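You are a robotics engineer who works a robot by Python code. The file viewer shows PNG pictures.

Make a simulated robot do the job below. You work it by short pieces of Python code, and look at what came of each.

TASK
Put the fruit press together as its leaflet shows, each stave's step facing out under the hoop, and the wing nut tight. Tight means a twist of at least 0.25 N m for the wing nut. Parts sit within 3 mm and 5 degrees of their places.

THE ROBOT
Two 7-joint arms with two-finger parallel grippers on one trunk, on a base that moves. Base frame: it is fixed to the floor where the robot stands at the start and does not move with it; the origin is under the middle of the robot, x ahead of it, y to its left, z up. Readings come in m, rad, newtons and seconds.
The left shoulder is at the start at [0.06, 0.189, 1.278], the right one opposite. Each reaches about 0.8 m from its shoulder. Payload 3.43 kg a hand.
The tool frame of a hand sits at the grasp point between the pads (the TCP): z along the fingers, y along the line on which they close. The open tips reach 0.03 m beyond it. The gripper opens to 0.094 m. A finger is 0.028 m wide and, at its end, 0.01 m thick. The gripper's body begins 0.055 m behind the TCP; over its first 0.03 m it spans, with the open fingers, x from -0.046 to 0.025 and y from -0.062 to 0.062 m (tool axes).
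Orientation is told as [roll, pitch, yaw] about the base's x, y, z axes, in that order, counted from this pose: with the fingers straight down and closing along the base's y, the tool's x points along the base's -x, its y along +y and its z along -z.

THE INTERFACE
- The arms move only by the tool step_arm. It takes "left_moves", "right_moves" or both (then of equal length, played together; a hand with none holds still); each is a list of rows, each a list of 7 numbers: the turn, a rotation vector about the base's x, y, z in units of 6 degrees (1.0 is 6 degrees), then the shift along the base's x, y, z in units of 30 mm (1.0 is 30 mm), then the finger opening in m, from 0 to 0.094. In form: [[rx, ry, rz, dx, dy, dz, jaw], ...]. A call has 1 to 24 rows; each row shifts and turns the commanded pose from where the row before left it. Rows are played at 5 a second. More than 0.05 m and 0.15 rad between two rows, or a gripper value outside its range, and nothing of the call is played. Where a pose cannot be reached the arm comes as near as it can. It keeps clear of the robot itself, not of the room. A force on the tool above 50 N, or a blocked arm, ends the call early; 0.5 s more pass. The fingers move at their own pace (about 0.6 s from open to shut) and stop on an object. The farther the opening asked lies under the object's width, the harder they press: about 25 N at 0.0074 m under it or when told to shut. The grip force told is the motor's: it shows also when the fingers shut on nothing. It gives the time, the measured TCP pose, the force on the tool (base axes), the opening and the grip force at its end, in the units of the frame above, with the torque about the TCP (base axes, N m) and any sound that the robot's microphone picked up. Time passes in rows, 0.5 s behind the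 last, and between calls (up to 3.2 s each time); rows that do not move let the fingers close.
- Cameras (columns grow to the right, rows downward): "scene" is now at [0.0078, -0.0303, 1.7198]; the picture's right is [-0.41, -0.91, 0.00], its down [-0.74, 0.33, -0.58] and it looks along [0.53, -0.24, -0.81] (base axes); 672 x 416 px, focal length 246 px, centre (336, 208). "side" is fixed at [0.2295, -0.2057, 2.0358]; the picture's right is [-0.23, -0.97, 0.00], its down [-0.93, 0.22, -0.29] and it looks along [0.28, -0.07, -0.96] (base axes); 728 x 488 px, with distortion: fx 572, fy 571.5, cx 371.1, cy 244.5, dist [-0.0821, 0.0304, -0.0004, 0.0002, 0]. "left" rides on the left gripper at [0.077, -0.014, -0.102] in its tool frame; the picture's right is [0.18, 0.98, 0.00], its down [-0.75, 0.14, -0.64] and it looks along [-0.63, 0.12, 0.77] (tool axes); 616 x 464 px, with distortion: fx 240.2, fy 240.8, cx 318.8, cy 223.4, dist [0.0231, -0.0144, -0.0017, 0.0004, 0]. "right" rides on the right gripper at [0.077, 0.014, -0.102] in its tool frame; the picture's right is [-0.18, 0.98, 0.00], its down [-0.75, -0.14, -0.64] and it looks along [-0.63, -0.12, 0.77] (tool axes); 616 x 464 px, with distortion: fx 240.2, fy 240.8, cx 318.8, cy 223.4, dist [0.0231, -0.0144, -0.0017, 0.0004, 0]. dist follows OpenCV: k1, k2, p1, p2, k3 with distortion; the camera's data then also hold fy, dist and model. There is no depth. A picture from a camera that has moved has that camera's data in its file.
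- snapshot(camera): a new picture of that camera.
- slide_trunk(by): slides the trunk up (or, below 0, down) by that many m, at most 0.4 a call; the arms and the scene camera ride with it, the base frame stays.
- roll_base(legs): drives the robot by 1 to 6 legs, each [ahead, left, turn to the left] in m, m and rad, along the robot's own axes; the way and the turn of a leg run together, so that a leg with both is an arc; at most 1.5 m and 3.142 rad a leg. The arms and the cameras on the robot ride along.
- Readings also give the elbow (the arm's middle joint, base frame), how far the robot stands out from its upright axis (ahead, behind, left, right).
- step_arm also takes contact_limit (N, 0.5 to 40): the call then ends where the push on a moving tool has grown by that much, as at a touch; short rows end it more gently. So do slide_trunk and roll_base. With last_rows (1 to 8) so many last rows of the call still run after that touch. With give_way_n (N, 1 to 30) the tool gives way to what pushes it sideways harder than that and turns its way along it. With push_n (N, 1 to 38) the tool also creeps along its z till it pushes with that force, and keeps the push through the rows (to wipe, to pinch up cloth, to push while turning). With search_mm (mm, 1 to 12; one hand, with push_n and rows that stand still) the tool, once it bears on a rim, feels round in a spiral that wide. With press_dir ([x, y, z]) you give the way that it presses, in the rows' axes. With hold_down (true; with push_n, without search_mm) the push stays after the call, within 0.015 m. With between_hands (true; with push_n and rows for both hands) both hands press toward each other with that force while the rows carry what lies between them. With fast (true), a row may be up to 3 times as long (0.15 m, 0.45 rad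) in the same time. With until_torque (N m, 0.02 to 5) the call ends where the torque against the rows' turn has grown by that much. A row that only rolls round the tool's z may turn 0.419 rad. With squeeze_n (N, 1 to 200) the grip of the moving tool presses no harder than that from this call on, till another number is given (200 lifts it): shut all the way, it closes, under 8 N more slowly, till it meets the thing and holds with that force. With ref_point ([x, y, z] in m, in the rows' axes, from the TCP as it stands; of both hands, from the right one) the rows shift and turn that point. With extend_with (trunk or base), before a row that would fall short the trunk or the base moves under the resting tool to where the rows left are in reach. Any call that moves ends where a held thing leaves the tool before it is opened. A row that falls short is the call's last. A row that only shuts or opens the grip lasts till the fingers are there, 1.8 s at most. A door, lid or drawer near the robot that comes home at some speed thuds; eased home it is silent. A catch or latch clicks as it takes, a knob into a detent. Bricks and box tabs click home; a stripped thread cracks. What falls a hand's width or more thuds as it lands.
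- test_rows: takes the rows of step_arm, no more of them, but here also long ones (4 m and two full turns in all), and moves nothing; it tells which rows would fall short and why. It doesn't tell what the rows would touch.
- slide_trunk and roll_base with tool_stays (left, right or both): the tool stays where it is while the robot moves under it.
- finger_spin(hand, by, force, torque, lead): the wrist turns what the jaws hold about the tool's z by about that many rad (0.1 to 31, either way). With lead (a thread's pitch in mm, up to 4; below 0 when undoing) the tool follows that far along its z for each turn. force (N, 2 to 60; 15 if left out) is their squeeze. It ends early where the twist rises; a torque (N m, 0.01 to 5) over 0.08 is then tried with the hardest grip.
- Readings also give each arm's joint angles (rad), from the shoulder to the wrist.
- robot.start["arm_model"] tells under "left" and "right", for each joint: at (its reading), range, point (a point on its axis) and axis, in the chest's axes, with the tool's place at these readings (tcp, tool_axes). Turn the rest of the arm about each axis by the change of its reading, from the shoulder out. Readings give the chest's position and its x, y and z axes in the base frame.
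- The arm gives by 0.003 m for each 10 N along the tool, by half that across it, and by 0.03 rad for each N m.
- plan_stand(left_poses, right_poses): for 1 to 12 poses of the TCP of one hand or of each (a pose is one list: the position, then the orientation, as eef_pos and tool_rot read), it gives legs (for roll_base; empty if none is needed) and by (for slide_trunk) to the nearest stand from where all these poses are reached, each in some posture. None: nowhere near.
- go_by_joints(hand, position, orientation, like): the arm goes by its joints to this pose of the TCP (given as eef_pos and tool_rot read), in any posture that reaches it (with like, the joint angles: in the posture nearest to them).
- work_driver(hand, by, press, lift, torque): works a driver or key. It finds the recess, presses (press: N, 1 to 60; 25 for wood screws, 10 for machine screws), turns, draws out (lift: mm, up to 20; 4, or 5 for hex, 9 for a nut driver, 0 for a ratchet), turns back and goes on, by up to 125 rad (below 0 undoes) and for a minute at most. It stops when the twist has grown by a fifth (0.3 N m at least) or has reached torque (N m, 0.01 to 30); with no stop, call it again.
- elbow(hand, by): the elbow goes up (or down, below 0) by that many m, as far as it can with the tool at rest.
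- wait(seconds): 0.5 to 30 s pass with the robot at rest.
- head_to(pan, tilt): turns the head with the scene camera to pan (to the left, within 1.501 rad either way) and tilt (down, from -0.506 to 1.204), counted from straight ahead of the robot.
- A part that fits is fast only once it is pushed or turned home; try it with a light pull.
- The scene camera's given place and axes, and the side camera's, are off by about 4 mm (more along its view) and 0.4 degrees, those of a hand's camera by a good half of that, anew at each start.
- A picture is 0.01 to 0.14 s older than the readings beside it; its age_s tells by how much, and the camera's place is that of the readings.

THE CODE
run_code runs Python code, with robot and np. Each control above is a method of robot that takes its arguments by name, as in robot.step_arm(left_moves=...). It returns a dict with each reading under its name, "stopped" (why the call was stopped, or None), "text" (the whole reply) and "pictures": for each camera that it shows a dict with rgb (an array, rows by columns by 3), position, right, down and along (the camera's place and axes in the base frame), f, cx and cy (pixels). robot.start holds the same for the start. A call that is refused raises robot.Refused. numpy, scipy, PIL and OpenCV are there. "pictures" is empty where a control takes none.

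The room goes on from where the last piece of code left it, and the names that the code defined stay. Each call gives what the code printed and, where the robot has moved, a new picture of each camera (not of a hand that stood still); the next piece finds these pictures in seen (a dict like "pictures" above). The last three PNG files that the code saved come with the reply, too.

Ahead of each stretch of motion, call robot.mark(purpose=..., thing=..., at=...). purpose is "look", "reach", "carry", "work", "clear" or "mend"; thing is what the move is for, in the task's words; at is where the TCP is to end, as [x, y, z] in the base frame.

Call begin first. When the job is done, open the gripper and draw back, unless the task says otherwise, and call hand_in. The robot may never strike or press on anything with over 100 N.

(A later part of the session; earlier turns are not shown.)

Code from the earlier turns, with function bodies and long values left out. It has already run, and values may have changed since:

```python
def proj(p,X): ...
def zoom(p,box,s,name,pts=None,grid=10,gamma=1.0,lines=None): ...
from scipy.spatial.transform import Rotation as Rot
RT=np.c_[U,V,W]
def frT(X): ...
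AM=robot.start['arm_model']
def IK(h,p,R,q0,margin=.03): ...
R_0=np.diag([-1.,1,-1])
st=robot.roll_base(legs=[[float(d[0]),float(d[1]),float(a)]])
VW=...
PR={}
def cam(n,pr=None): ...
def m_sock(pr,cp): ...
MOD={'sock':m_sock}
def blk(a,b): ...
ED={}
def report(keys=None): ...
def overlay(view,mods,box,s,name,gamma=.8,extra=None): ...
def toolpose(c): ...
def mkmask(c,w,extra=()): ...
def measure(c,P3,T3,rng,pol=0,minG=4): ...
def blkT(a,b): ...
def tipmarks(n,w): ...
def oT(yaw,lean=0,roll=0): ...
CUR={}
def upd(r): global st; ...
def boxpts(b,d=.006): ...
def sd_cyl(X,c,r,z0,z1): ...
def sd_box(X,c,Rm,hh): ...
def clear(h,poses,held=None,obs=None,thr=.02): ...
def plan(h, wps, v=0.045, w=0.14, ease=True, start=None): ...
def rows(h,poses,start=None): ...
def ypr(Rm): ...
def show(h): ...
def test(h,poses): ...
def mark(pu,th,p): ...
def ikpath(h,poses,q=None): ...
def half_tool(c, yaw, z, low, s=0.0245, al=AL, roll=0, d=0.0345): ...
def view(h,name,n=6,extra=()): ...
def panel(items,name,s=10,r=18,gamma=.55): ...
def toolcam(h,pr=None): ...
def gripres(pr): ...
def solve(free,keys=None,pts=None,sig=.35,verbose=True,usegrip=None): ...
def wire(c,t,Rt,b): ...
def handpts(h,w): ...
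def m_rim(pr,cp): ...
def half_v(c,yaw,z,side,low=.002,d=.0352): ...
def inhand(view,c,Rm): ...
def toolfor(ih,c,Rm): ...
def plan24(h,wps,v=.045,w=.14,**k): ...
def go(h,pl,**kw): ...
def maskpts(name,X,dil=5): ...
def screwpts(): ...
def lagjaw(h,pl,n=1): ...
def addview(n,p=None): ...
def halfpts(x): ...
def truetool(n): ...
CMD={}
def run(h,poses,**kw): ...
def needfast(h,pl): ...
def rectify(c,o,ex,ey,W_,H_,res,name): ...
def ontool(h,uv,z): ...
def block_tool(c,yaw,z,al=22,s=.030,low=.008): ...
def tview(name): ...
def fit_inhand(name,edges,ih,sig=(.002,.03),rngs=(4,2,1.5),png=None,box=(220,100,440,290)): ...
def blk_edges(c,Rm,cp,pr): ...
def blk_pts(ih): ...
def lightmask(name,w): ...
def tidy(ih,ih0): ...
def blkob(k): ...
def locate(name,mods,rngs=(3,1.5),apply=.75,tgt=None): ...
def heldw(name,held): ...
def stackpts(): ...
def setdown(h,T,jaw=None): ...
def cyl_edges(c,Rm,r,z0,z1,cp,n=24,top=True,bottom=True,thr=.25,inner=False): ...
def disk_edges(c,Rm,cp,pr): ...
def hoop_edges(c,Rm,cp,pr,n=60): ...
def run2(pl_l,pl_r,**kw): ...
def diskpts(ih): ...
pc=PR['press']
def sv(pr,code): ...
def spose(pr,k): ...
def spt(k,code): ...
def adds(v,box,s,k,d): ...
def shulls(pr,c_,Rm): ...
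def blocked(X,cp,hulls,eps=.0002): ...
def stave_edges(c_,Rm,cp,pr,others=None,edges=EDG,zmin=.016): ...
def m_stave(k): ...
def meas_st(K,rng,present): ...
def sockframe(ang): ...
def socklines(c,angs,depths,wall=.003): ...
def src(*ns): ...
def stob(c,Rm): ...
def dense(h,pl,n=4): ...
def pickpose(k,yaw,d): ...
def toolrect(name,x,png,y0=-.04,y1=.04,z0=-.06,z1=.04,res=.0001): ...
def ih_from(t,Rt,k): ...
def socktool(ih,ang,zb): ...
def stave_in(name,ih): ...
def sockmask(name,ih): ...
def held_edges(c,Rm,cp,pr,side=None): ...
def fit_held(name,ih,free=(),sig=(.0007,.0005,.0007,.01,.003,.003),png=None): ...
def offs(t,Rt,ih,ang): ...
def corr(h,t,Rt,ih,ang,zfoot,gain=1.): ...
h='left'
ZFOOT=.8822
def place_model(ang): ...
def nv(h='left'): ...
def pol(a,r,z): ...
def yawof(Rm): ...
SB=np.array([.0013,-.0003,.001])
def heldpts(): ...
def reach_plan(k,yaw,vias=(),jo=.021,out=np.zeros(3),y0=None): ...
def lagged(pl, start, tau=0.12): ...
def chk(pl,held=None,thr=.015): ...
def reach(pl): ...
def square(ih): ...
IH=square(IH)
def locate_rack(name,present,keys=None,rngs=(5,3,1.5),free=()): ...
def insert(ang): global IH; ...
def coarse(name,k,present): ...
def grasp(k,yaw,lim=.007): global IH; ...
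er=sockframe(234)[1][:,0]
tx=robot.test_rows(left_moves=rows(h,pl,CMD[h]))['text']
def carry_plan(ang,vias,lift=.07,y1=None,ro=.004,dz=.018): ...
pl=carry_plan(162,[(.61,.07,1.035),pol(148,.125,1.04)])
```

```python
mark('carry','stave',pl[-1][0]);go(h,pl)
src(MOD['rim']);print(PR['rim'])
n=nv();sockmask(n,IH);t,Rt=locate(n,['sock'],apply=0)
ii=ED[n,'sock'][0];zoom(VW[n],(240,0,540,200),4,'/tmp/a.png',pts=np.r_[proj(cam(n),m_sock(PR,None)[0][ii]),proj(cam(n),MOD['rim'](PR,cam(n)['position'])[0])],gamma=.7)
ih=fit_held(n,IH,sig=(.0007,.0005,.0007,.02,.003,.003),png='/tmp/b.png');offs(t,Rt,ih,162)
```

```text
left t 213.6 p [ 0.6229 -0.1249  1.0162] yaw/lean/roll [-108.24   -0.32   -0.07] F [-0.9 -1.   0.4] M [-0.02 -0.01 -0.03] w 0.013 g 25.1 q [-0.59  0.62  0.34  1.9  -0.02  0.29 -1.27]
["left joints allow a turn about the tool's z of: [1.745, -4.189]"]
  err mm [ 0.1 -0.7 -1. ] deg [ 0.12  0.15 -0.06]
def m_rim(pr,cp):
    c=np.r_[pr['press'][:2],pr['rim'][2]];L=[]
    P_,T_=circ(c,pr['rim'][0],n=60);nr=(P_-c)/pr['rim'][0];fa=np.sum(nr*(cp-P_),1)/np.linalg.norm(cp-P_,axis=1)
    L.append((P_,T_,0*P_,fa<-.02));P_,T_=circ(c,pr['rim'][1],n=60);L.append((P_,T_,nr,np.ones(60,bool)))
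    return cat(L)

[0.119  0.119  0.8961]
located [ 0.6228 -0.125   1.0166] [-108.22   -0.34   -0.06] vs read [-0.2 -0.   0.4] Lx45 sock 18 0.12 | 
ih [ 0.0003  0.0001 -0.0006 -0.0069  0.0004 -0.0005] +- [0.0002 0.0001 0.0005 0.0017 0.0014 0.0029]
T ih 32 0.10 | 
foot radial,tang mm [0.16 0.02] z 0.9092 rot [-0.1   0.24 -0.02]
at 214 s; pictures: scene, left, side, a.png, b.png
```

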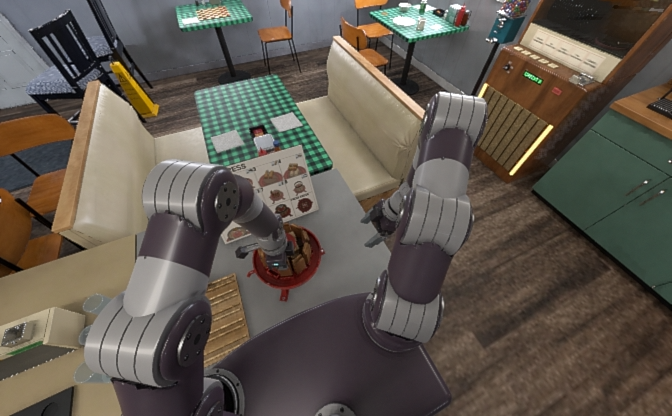

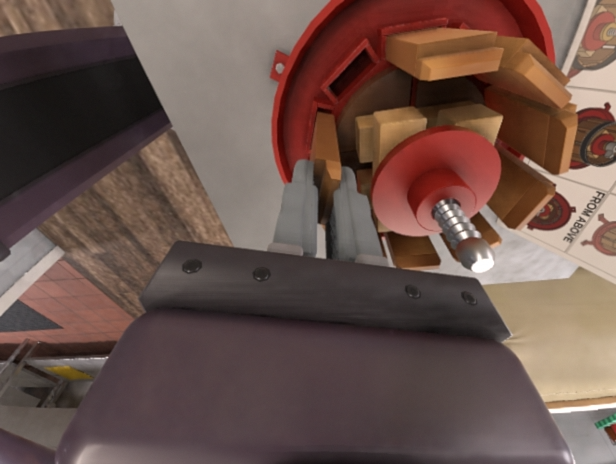

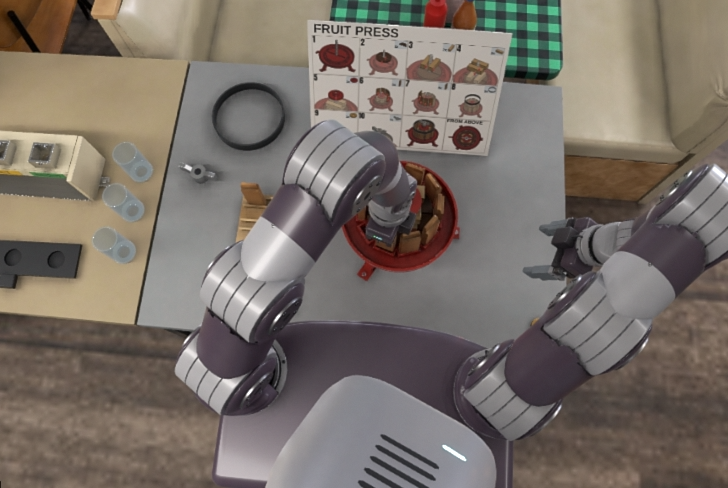

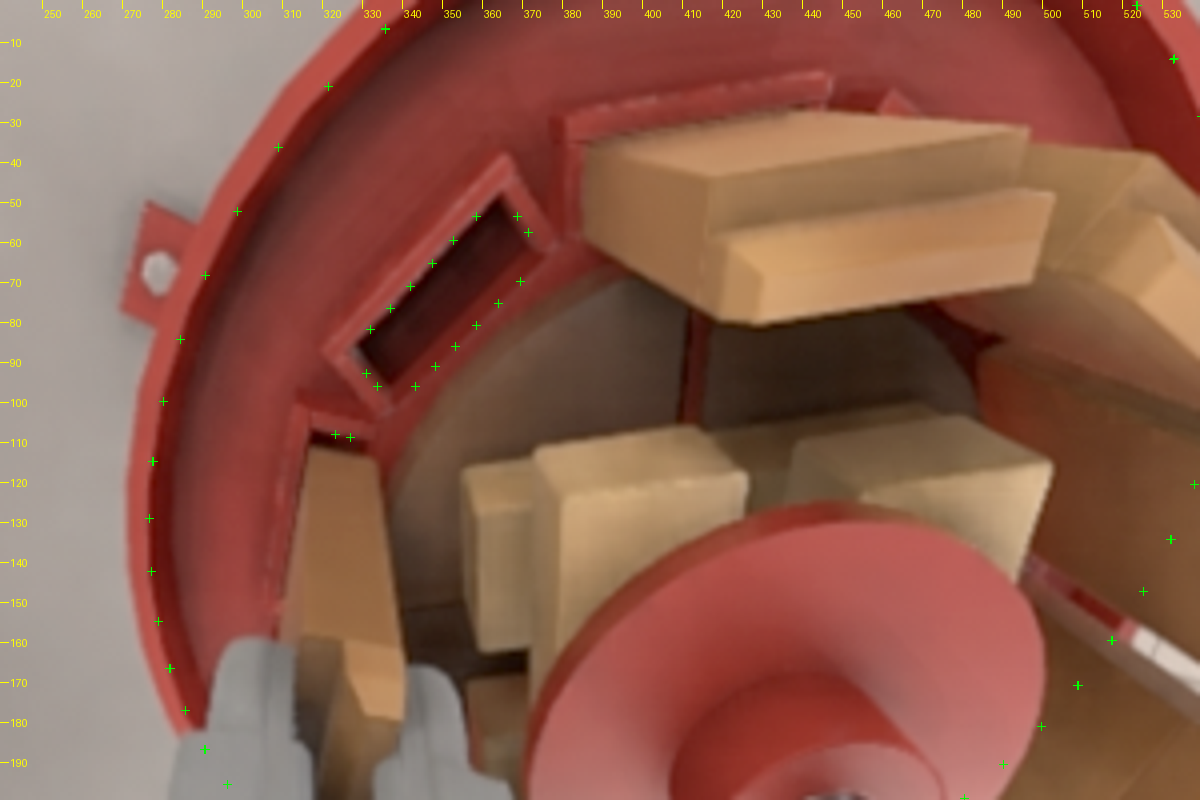

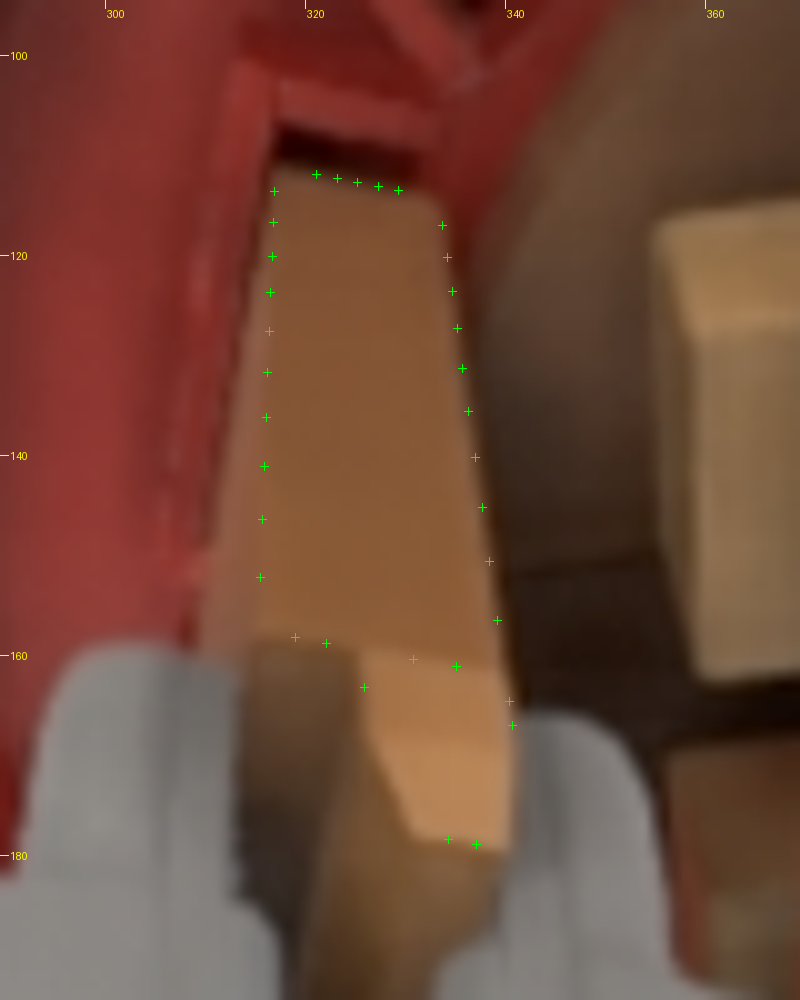

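```python
def insert(ang):
    global IH
    n=nv();sockmask(n,IH);t,Rt=locate(n,['sock','rim'],apply=0)
    IH=fit_held(n,IH,sig=(.0007,.0005,.0007,.02,.003,.003));IH=fit_held(n,IH,sig=(.0005,.0005,.0005,.01,.002,.003),png='/tmp/b.png')
    e,r=offs(t,Rt,IH,ang);assert np.linalg.norm(e[:2])<.004
    c,Rm=sockframe(ang);foot=c+Rm@e;D=Rot.from_rotvec(-Rm@np.radians(r)*.8).as_matrix()
    G=CMD[h][0]+(np.r_[c[:2],.9055]+D@(t-foot)-t);Rc=D@CMD[h][1]
    SB[:]=.5*SB+.5*(CUR[h][0]-t);b0=CUR[h][0]-t
    mark('work','stave',G-[0,0,.0233])
    run(h,[(G,Rc,0)]+[(G-[0,0,z],Rc,0) for z in np.arange(.0045,.0321,.0045)],contact_limit=8)
    CMD[h]=(np.r_[G[:2],CUR[h][0][2]],Rc)
    n=nv();sockmask(n,IH);t,Rt=locate(n,['sock','rim'],apply=0);e,r=offs(t,Rt,IH,ang);print('foot z by reading %.4f'%offs(CUR[h][0]-b0,Rt,IH,ang)[0][2])
    zoom(VW[n],(260,60,400,200),6,'/tmp/c.png',gamma=.7)
    assert abs(e[2]-ZFOOT)<.0018
    place_model(ang)
insert(162)
pl=reach_plan('L0',-90,[(.635,-.03,1.05)],out=np.array([0,0,.0007]));chk(pl)
reach(pl)
grasp('L0',-90)
pl=carry_plan(126,[(.69,.07,1.035),pol(126,.145,1.04)]);chk(pl,heldpts(),thr=.025)
for x in pl: print(x[0].round(3),ypr(x[1]),round(x[2],3))
```

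```text
located [ 0.6229 -0.1251  1.0161] [-108.17   -0.34   -0.04] vs read [-0.1 -0.1 -0.1] Lx46 sock 18 0.07 | Lx46 rim 23 0.19 | 
ih [ 0.0003  0.0001 -0.0007 -0.0066  0.0004 -0.0006] +- [0.0002 0.0001 0.0005 0.0017 0.0014 0.0029]
T ih 32 0.12 | 
ih [ 0.0001 -0.     -0.0002 -0.0001 -0.0004 -0.0007] +- [0.0002 0.0001 0.0004 0.0016 0.0011 0.0029]
T ih 32 0.11 | 
foot radial,tang mm [ 0.06 -0.  ] z 0.9089 rot [-0.09  0.24  0.08]
left t 215.8 p [ 0.6251 -0.1236  0.9916] yaw/lean/roll [-108.26   -0.11   -0.2 ] F [ 0.1 -0.4 -0.7] M [-0.03  0.02 -0.01] w 0.013 g 24.9 q [-0.59  0.68  0.36  1.86 -0.    0.24 -1.3 ]
STOPPED stopped in row 8 (left hand): the force on the tool changed by as much as was asked; the commanded pose now lies on the row's line, as far along as the tool got
["left joints allow a turn about the tool's z of: [1.571, -4.189]", "stopped in row 8 (left hand): the force on the tool changed by as much as was asked; the commanded pose now lies on the row's line, as far along as the tool got"]
located [ 0.624  -0.1238  0.9904] [-108.29   -0.08   -0.22] vs read [-1.1 -0.2 -1.2] Lx47 sock 16 0.08 | Lx47 rim 24 0.16 | 
foot radial,tang mm [-0.28 -1.1 ] z 0.8832 rot [ 0.17  0.07 -0.04]
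foot radial,tang mm [-1.23 -1.45] z 0.8843 rot [ 0.17  0.07 -0.04]
foot z by reading 0.8843
15 rows; j7 -1.83 -1.28 j6 0.24 ik 0.0 {('fing', 'b4'): (0.0126, 0.2), ('fing', 'disk'): (0.0127, 0.2), ('fing', 'sL0'): (0.0096, 14.2), ('fing', 'p198'): (0.0101, 1.0), ('fing', 'p162'): (0.0022, 0.2)}
left t 216.3 p [ 0.625  -0.1241  0.9918] yaw/lean/roll [-108.24   -0.15   -0.15] F [ 0.1  0.4 -0.3] M [0.01 0.03 0.  ] w 0.0213 g 0.0 q [-0.59  0.68  0.36  1.86 -0.01  0.24 -1.29]
["left joints allow a turn about the tool's z of: [1.571, -4.189]"]
  err mm [ 1.7  0.4 -0.5] deg [-0.06  0.01  0.03]
left t 220.1 p [0.7344 0.1784 0.9169] yaw/lean/roll [-90.25   0.04   0.14] F [-0.1 -0.6 -0.9] M [-0.   -0.02  0.02] w 0.0342 g 0.1 q [ 0.26  1.    0.33  1.48  0.01  0.32 -1.84]
["left joints allow a turn about the tool's z of: [1.047, -4.712]"]
  err mm [ 0.7  1.5 -2.1] deg [-0.04 -0.14  0.06]
coarse [22.7368 -0.001  -0.001 ] next far [16.75  -0.003  0.004]
located [0.7344 0.1768 0.9167] [-90.33   0.03   0.17] vs read [ 0.  -1.6 -0.2] Lx48 sL0 44 0.21 | 
shift mm [-1.8 -0.9  2.2]
left t 221.3 p [0.7333 0.1771 0.9194] yaw/lean/roll [-90.29   0.02  -0.05] F [-0.  -0.6  2.1] M [-0.02 -0.01 -0.02] w 0.0131 g 24.8 q [ 0.26  0.99  0.34  1.49  0.01  0.32 -1.84]
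['left_mean force: [-0.2, -0.11, 1.18]', 'right_mean force: [0.0, -0.06, -0.09]', "left joints allow a turn about the tool's z of: [1.047, -4.712]"]
  err mm [0.6 1.2 0.4] deg [-0.02  0.05  0.01]
ih [ 0.0004 -0.0002 -0.0005  0.0077  0.0005 -0.0006] +- [0.0003 0.0001 0.0006 0.0019 0.0015 0.0029]
T ih 27 0.20 | 
ih [0.0005 0.     0.1074] [ 0.0009 -0.0008  0.1068]
13 rows; j7 -2.16 -1.83 j6 0.23 ik 0.0 {('fing', 'b4'): (0.0174, 13.0), ('fing', 'disk'): (0.0223, 13.0), ('fing', 'p90'): (0.0137, 13.0), ('fing', 'p162'): (0.0125, 13.0), ('held', 'table'): (0.0074, 0.2), ('held', 'tray'): (0.005, 13.0), ('held', 'rack'): (-0.0136, 0.2), ('held', 'halves'): (0.0047, 13.0), ('held', 'b1'): (0.0151, 13.0), ('held', 'b4'): (0.0148, 13.0), ('held', 'p90'): (0.0087, 13.0), ('held', 'p162'): (0.0091, 13.0)}
[0.733 0.177 0.939] [-90.3    0.01  -0.02] 0.0
[0.732 0.176 0.973] [-90.3    0.01  -0.02] 0.0
[0.725 0.159 0.997] [-94.83   0.01  -0.02] 0.0
[0.714 0.13  1.009] [-102.08    0.01   -0.01] 0.0
[0.703 0.101 1.022] [-109.29    0.     -0.01] 0.0
[0.689 0.073 1.032] [-116.6    0.    -0. ] 0.0
[0.671 0.045 1.036] [-123.93   -0.      0.  ] 0.0
[0.65  0.018 1.038] [-131.14   -0.      0.  ] 0.0
[ 0.63  -0.008  1.039] [-138.39   -0.      0.  ] 0.0
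[ 0.624 -0.036  1.039] [-144.23    0.01    0.06] 0.0
[ 0.639 -0.065  1.036] [-144.23    0.03    0.32] 0.0
[ 0.65  -0.081  1.027] [-144.23    0.04    0.44] 0.0
[ 0.652 -0.083  1.017] [-144.23    0.04    0.44] 0.0
at 221 s; pictures: scene, left, side, b.png, c.png, a.png
```

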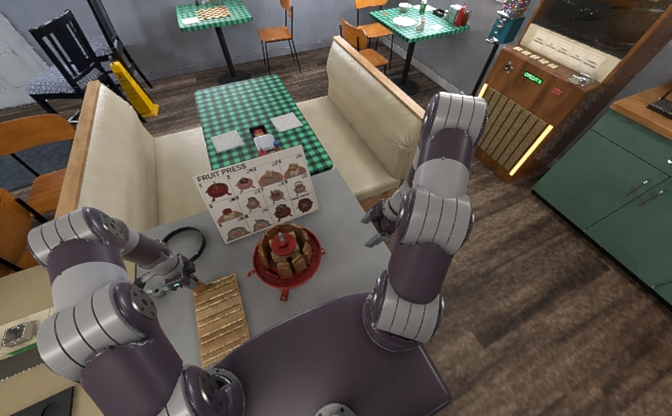

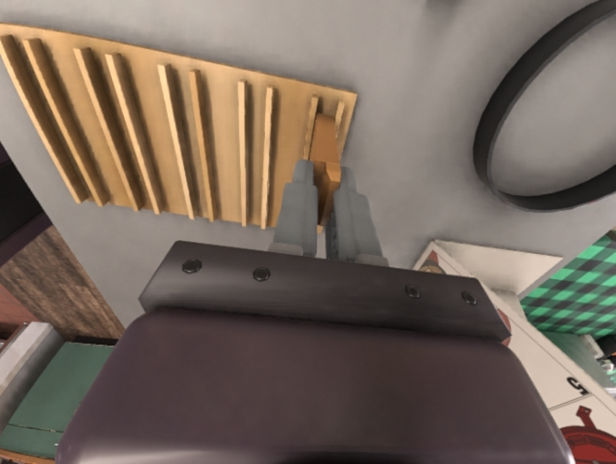

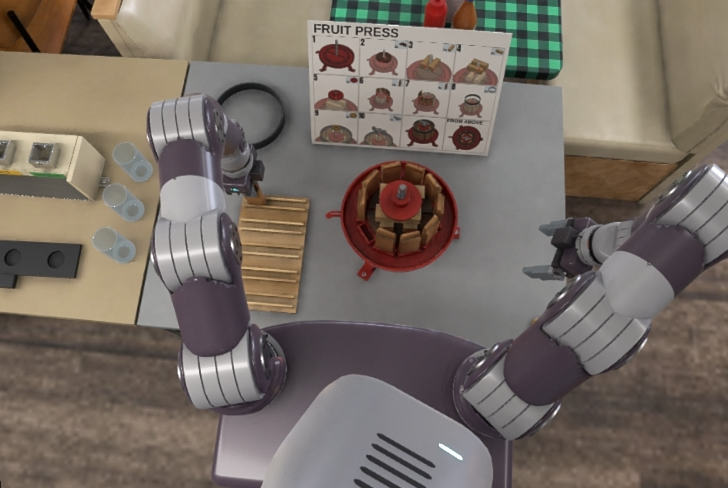

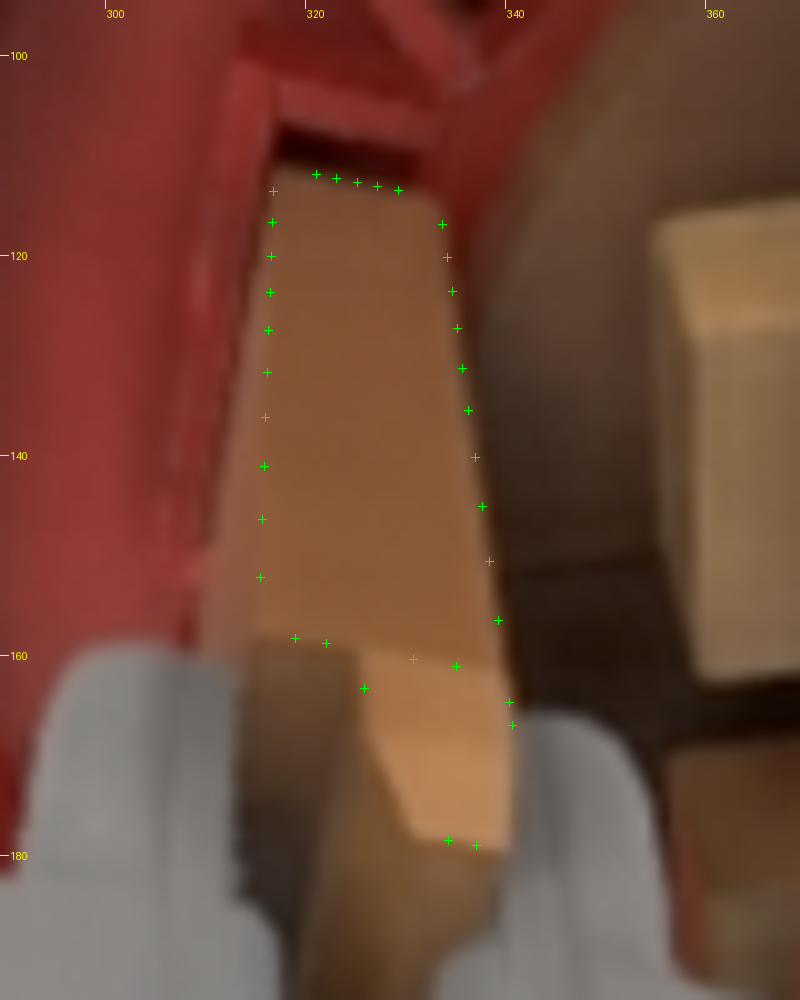

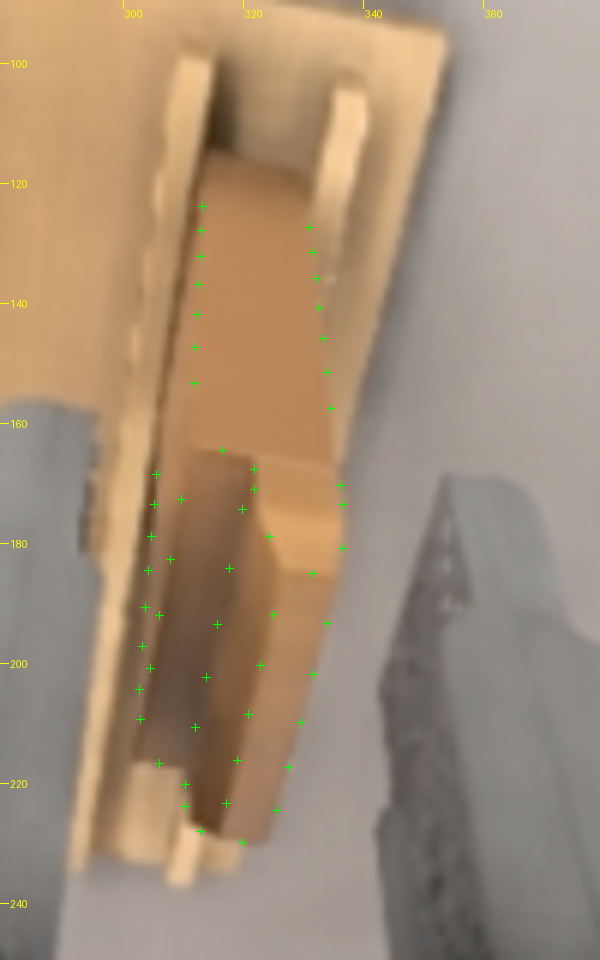

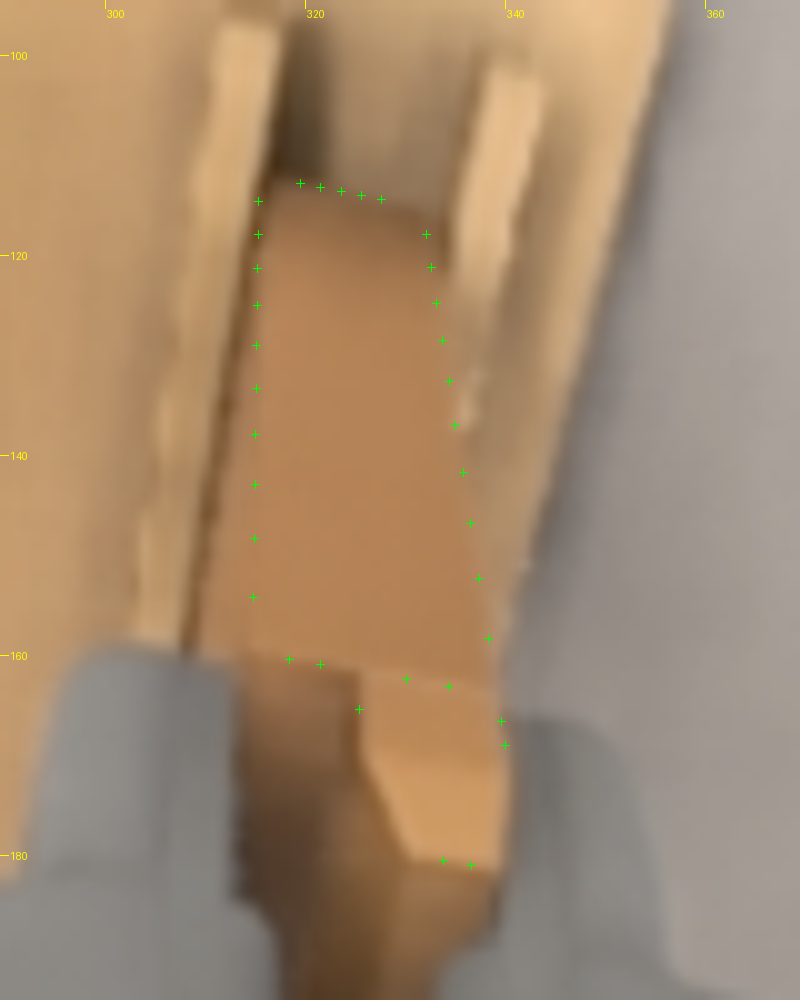

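```python
IH=square(IH)
pl=carry_plan(126,[(.69,.07,1.035),pol(126,.145,1.04)]);chk(pl,heldpts(),thr=.012)
mark('carry','stave',pl[-1][0]);go(h,pl)
n=nv();sockmask(n,IH);t,Rt=locate(n,['sock','rim'],apply=0)
ii=ED[n,'sock'][0];zoom(VW[n],(240,0,540,200),4,'/tmp/a.png',pts=np.r_[proj(cam(n),m_sock(PR,None)[0]),proj(cam(n),MOD['rim'](PR,cam(n)['position'])[0])],gamma=.7)
ih=fit_held(n,IH,sig=(.0007,.0005,.0007,.02,.003,.003),png='/tmp/b.png');offs(t,Rt,ih,126)
```

```text
13 rows; j7 -2.15 -1.83 j6 0.23 ik 0.0 {('held', 'table'): (0.0074, 0.2), ('held', 'tray'): (0.005, 13.0), ('held', 'rack'): (-0.0136, 0.2), ('held', 'halves'): (0.0047, 13.0), ('held', 'p90'): (0.0087, 13.0), ('held', 'p162'): (0.0091, 13.0)}
left t 224.3 p [ 0.6512 -0.0838  1.0178] yaw/lean/roll [-144.17    0.05    0.02] F [ 0.4 -0.3 -0.4] M [0.05 0.02 0.02] w 0.0131 g 25.0 q [-0.45  0.58  0.4   1.84  0.01  0.31 -2.06]
["left joints allow a turn about the tool's z of: [0.873, -5.061]"]
  err mm [-0.4 -0.8  0.9] deg [-0.02 -0.01  0.02]
located [ 0.65   -0.0843  1.018 ] [-144.17    0.11    0.01] vs read [-1.3 -0.6  0.2] Lx50 sock 1 0.14 | Lx50 rim 23 0.16 | 
ih [ 0.0003 -0.0001 -0.0006 -0.0059  0.0007 -0.0008] +- [0.0002 0.0001 0.0005 0.0017 0.0014 0.0029]
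T ih 32 0.11 | 
foot radial,tang mm [0.39 1.73] z 0.9104 rot [0.03 0.35 0.07]
at 224 s; pictures: scene, left, side, a.png, b.png
```

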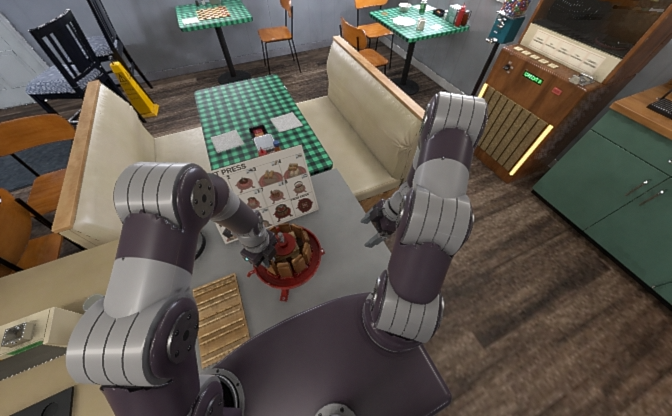

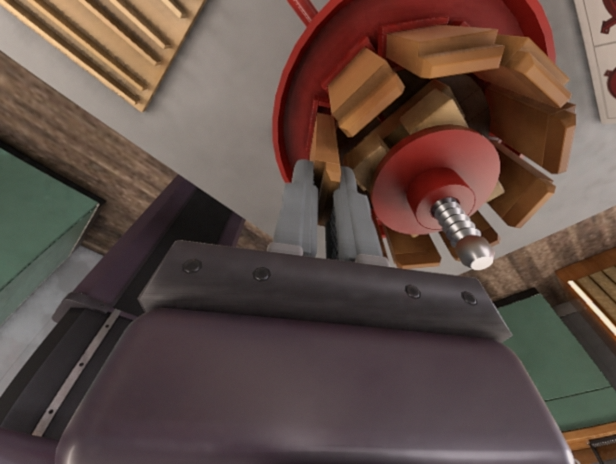

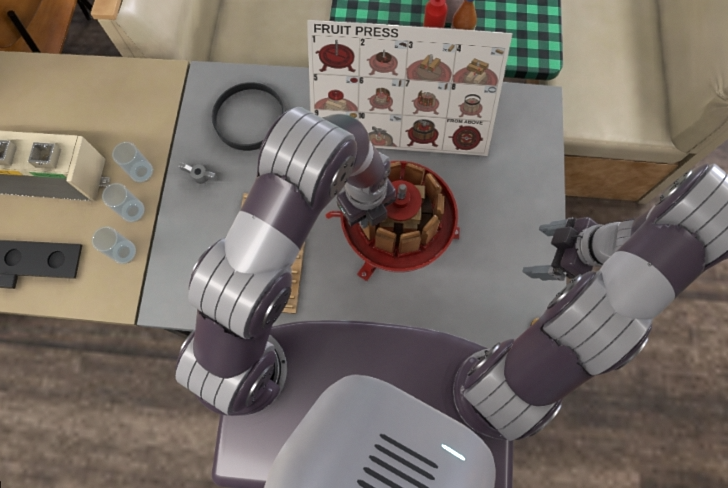

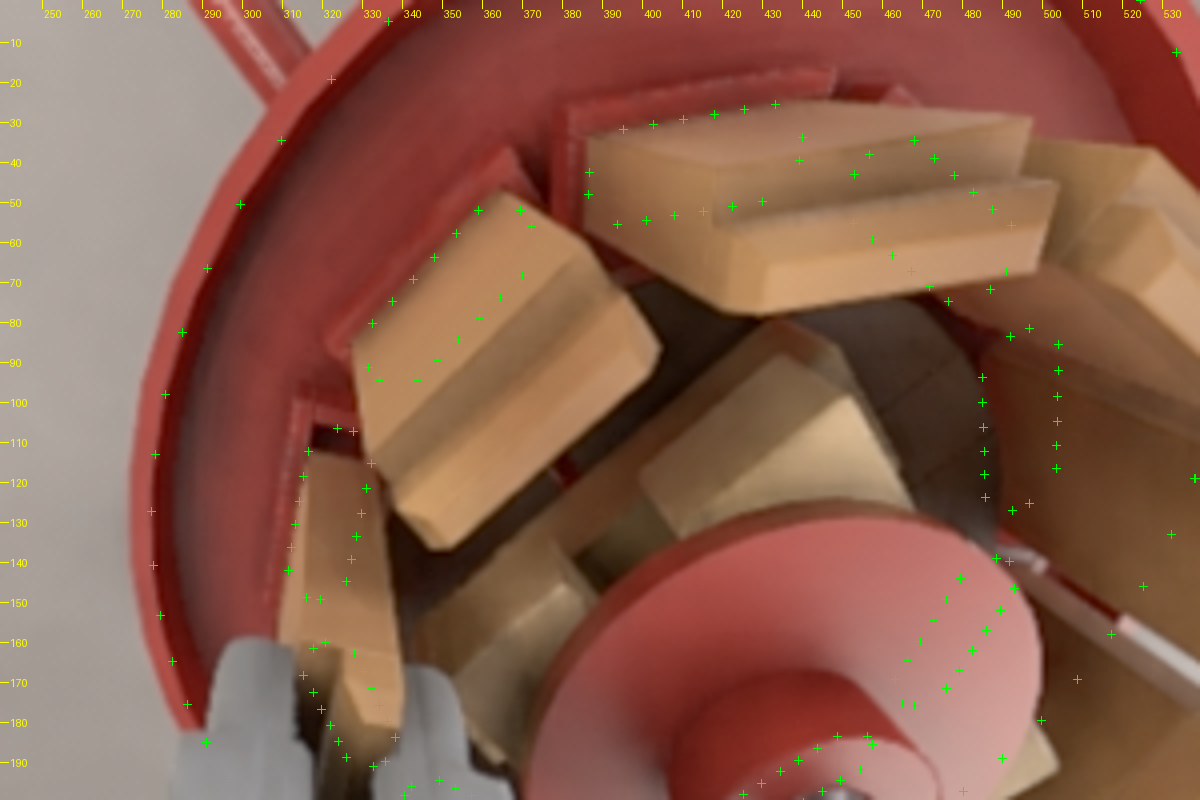

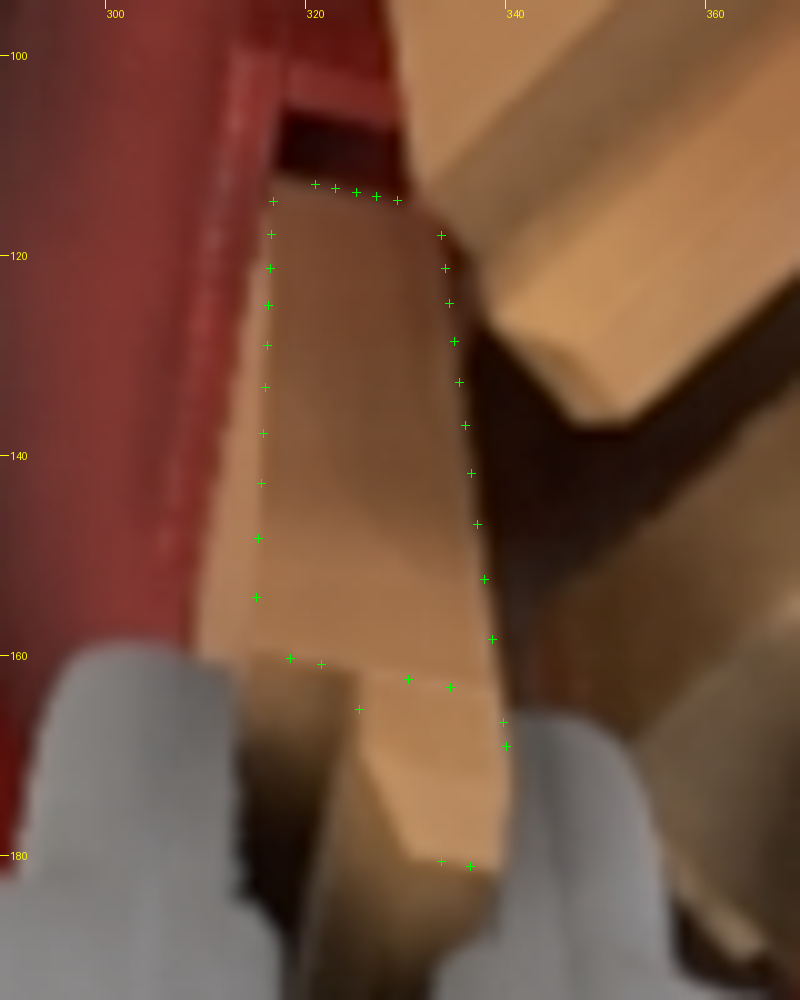

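```python
insert(126)
view('right','Rx1');zoom(VW['Rx1'],(260,150,420,290),7,'/tmp/a.png',gamma=.7)
```

```text
located [ 0.65   -0.0843  1.018 ] [-144.17    0.11    0.01] vs read [-1.3 -0.6  0.2] Lx51 sock 1 0.15 | Lx51 rim 23 0.16 | 
ih [ 0.0003 -0.0001 -0.0006 -0.006   0.0007 -0.0008] +- [0.0002 0.0001 0.0005 0.0016 0.0014 0.0029]
T ih 32 0.10 | 
ih [ 0.0001 -0.     -0.0002 -0.0002 -0.0003 -0.0007] +- [0.0002 0.0001 0.0004 0.0016 0.0012 0.0029]
T ih 32 0.10 | 
foot radial,tang mm [0.39 1.66] z 0.9106 rot [0.05 0.37 0.11]
left t 226.4 p [ 0.6537 -0.0838  0.9909] yaw/lean/roll [-144.18    0.16   -0.67] F [1.3 1.9 0.1] M [ 0.17  0.   -0.02] w 0.0131 g 24.6 q [-0.45  0.66  0.42  1.78 -0.01  0.28 -2.05]
STOPPED stopped in row 8 (left hand): the force on the tool changed by as much as was asked; the commanded pose now lies on the row's line, as far along as the tool got
["left joints allow a turn about the tool's z of: [0.873, -5.061]", "stopped in row 8 (left hand): the force on the tool changed by as much as was asked; the commanded pose now lies on the row's line, as far along as the tool got"]
located [ 0.6526 -0.0847  0.9905] [-144.2     0.21   -0.64] vs read [-1.1 -0.9 -0.4] Lx52 rim 24 0.21 | 
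foot radial,tang mm [-0.31 -0.08] z 0.8831 rot [ 0.15 -0.28  0.09]
foot radial,tang mm [ 0.11 -0.15] z 0.8837 rot [ 0.15 -0.28  0.09]
foot z by reading 0.8837
at 226 s; pictures: scene, left, side, b.png, c.png, a.png
```

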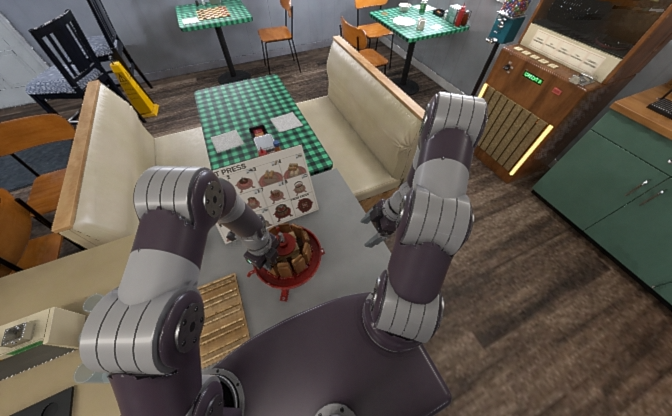

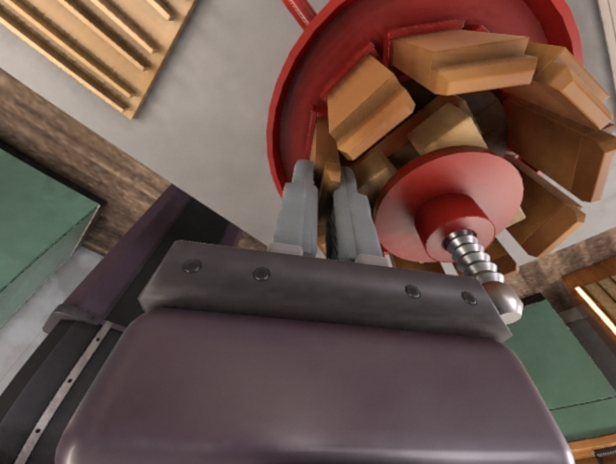

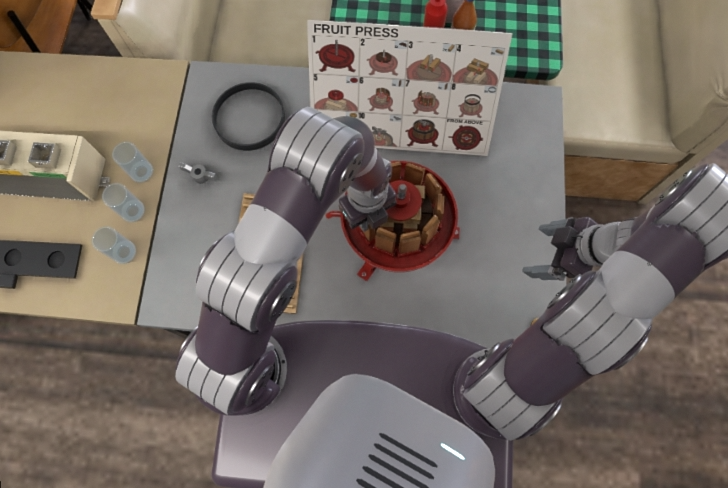

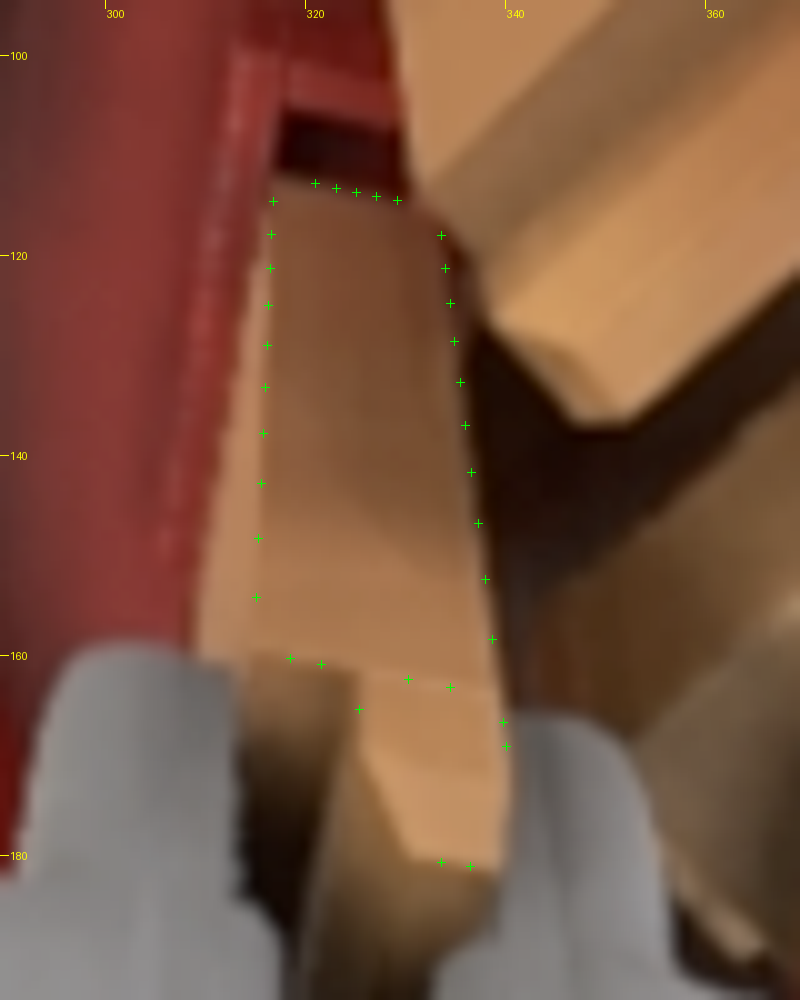

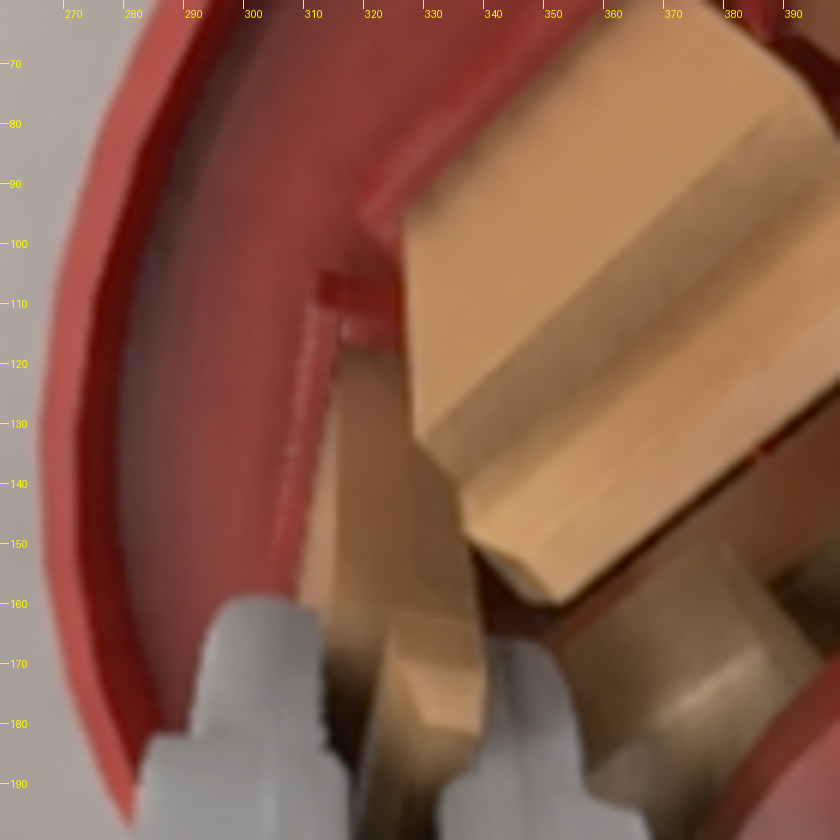

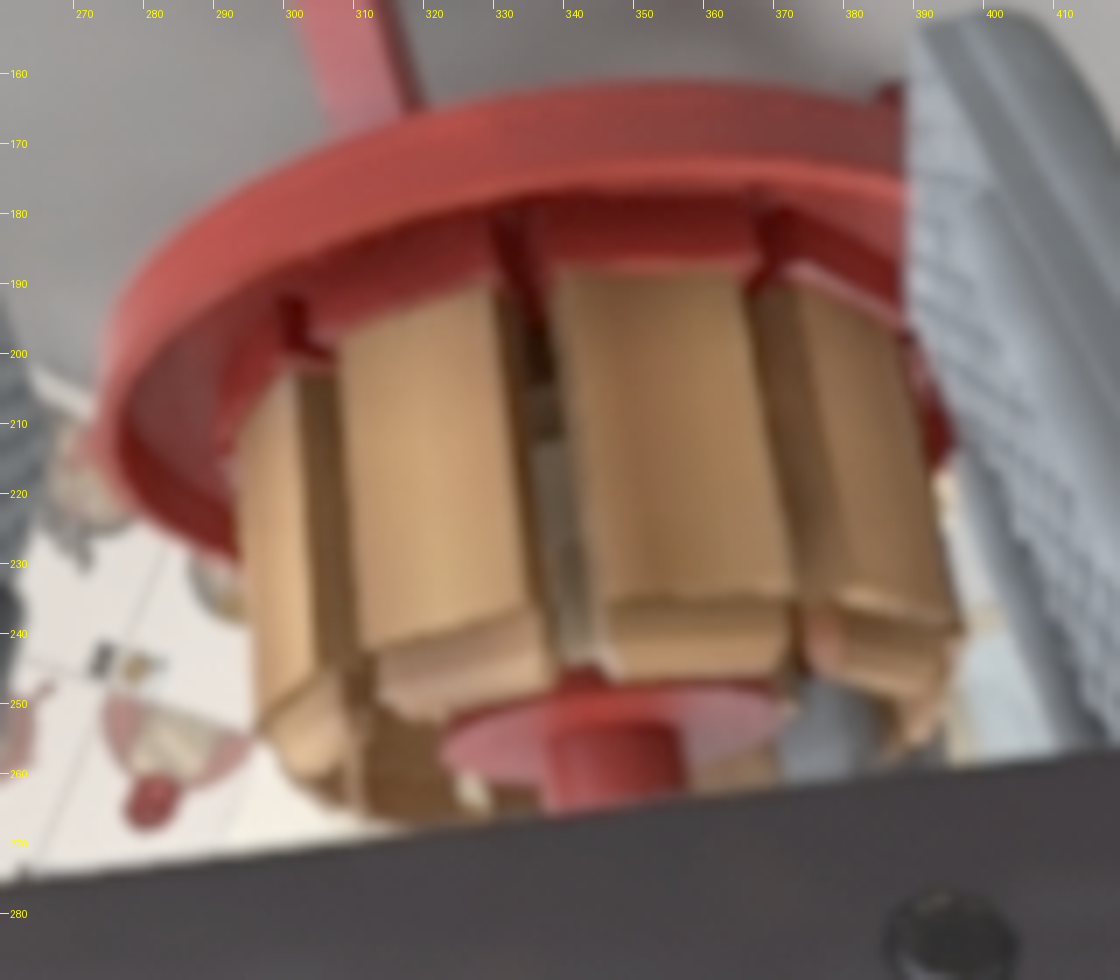

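```python
Rc_=np.array(st['chest axes']).T;cp_=np.array(st['chest position'])
def ikat(h,p,Rm,dz=0,du=0,dv=0,q0=None):
    q0=np.array([.2,1.2,.1,1.0,0,.6,0]) if q0 is None else q0
    return IK(h,Rc_.T@(frT(np.array(p)-[du,dv,dz])-cp_),Rc_.T@RT@Rm,q0)
HC=np.r_[PR['hoop'],0]
for dz in(0,-.05,-.1,-.15,-.2):
    for du in(0,.04):
        a=np.radians(194);p=HC+[.0845*np.cos(a),.0845*np.sin(a),.838]
        q,e=ikat('left',p,oT(-76),dz,du,q0=np.array([.2,1.2,.1,1.0,0,.6,-1.5]));q2,e2=ikat('left',p+[-.02,0,.12],oT(-76),dz,du,q0=q)
        q3,e3=ikat('left',[.793,.327,.845],oT(0),dz,du)
        q4,e4=ikat('left',[pc[0]-.0845,pc[1],1.10],oT(-90),dz,du,q0=np.array([-.6,.6,.3,1.8,0,.3,-1]))
        print(dz,du,'hoop',q.round(2),round(e,4),'up',round(e2,4),'nut',round(e3,4),q3[:4].round(2),'press',round(e4,4),q4[5].round(2))
print(AM['left']['range'])
print(st['stands out'],st['trunk travel left (down, up)'])
def base_pose(p,Rm):return [float(x) for x in np.r_[frT(p),Rot.from_matrix(RT@Rm@R_0.T).as_euler('xyz')]]
print(base_pose(*CUR['left']),st['left_eef_pos'],st['left_tool_rot'])
a=np.radians(194);p=HC+[.0845*np.cos(a),.0845*np.sin(a),.838]
print(robot.plan_stand(left_poses=[base_pose(p,oT(-76)),base_pose([pc[0]-.0845,pc[1],1.10],oT(-90)),base_pose([.793,.327,.845],oT(0))])['text'])
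```

```text
0 0 hoop [ 0.25  1.91 -0.21  0.49  0.    0.93 -1.57] 0.0073 up 0.0 nut 0.0 [0.51 1.61 0.04 0.73] press 0.0 0.52
0 0.04 hoop [ 0.27  1.59  0.07  0.77  0.    0.71 -1.59] 0.0 up 0.0 nut 0.0 [0.55 1.43 0.17 0.96] press 0.0 0.45
-0.05 0 hoop [ 0.25  1.68 -0.12  0.65  0.    0.93 -1.57] 0.0001 up 0.0 nut 0.0 [0.51 1.42 0.1  0.9 ] press 0.0 0.66
-0.05 0.04 hoop [ 0.27  1.4   0.12  0.93  0.    0.69 -1.59] 0.0 up 0.0 nut 0.0 [0.55 1.27 0.2  1.1 ] press 0.0 0.61
-0.1 0 hoop [ 0.25  1.45  0.    0.77  0.    0.91 -1.57] 0.0 up 0.0 nut 0.0 [0.51 1.26 0.11 1.01] press 0.0 0.82
-0.1 0.04 hoop [ 0.27  1.24  0.14  1.05  0.    0.71 -1.59] 0.0 up 0.0 nut 0.0 [0.55 1.13 0.2  1.2 ] press 0.0 0.78
-0.15 0 hoop [ 0.25  1.34 -0.06  0.93  0.    0.93 -1.57] 0.0 up 0.0089 nut 0.0 [0.51 1.14 0.11 1.09] press 0.0058 0.93
-0.15 0.04 hoop [ 0.27  1.12  0.13  1.13  0.    0.76 -1.59] 0.0 up 0.0 nut 0.0 [0.55 1.   0.19 1.28] press 0.0009 0.93
-0.2 0 hoop [ 0.25  1.28 -0.21  1.13  0.    0.93 -1.57] 0.0047 up 0.0207 nut 0.0 [0.51 1.03 0.09 1.14] press 0.0298 0.93
-0.2 0.04 hoop [ 0.27  1.01  0.11  1.19  0.    0.83 -1.59] 0.0 up 0.0075 nut 0.0 [0.55 0.9  0.16 1.33] press 0.0267 0.93
[[-2.25147, 2.25147], [-0.31416, 2.70526], [-0.45379, 1.65806], [0.03491, 2.56563], [-2.86234, 2.86234], [-2.00713, 0.95993], [-3.00197, 3.00197]]
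[0.464, 0.259, 0.275, 0.449] [-0.851, 0.139]
[0.5966234315476298, -0.2800213731530899, 0.9908787296964781, -0.011680300147935974, -0.0027744047308093656, -2.827719266062416] [0.5969, -0.2803, 0.9912] [-0.013, -0.004, -2.827]
legs: [[0.15, 0.0, 0.0]]
by: -0.1
at 226 s; pictures: scene, side
```

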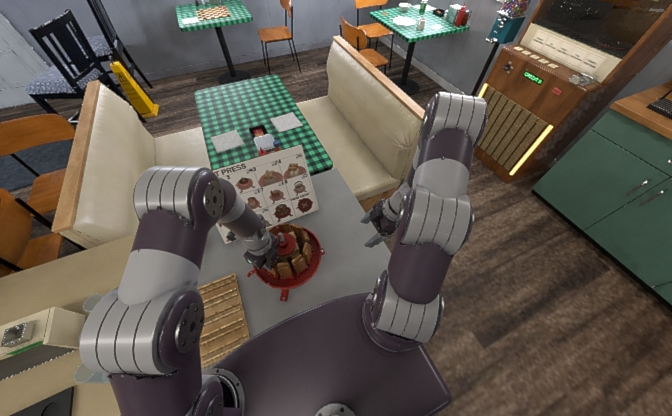

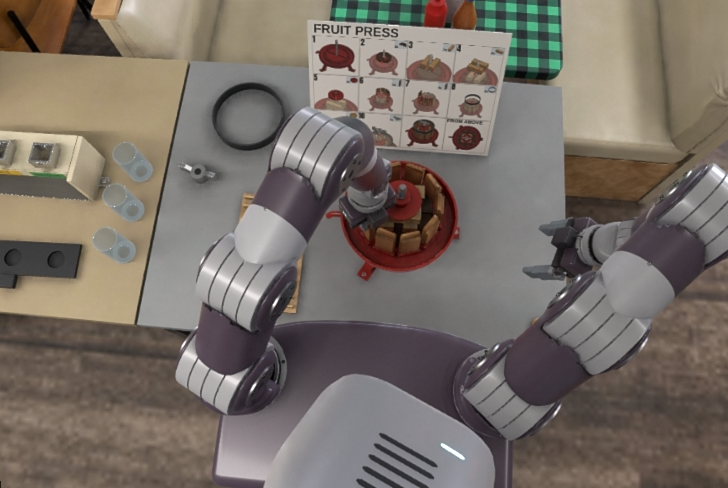

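```python
h='left'
def hoop_grasp(ang,d,tilt=0):
    a=np.radians(ang);er=np.array([np.cos(a),np.sin(a),0]);et=np.array([-er[1],er[0],0])
    p=np.r_[PR['hoop'],0]+.084*er+[0,0,.8004+PR['hoopdim'][2]-d+.03]
    D=Rot.from_rotvec(np.radians(tilt)*et).as_matrix()  # top leans outward
    piv=p-[0,0,.022]
    return piv+D@(p-piv),D@oT(ang+90-360)
P,Rp=hoop_grasp(194,.016,2);print(P,ypr(Rp),Rp[:,2])
p0,R0=CMD[h]
pl=plan24(h,[(p0+[0,0,.06],R0,.018,.02),(np.array([.78,.12,1.0]),oT(-95),.025,.06),(P+[-.003,0,.07],Rp,.03,.04),(P,Rp,.03)],v=.042,start=CMD[h])
print(robot.test_rows(left_moves=rows(h,pl,CMD[h]))['text']);print(ikpath(h,pl)[-5:].round(3))
for v_,box in(('Lx49',(460,0,616,230)),('L9',(0,120,210,290)),('Lx28',(500,40,616,240))):
    pass
overlay('Lx49',['hoop'],(450,0,616,230),5,'/tmp/a.png');overlay('L9',['hoop'],(0,120,210,290),6,'/tmp/b.png')
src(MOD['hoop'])
```

```text
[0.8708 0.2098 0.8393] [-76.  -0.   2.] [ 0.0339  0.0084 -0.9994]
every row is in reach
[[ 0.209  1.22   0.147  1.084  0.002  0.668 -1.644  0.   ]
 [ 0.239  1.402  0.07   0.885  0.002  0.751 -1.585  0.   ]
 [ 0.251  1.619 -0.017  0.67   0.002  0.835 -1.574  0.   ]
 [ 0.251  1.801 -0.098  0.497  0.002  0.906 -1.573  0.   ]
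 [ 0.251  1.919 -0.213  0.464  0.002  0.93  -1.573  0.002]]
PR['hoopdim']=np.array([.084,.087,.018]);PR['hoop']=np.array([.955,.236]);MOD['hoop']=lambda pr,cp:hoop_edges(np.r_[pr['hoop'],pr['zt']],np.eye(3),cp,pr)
at 226 s; pictures: scene, side, a.png, b.png
```

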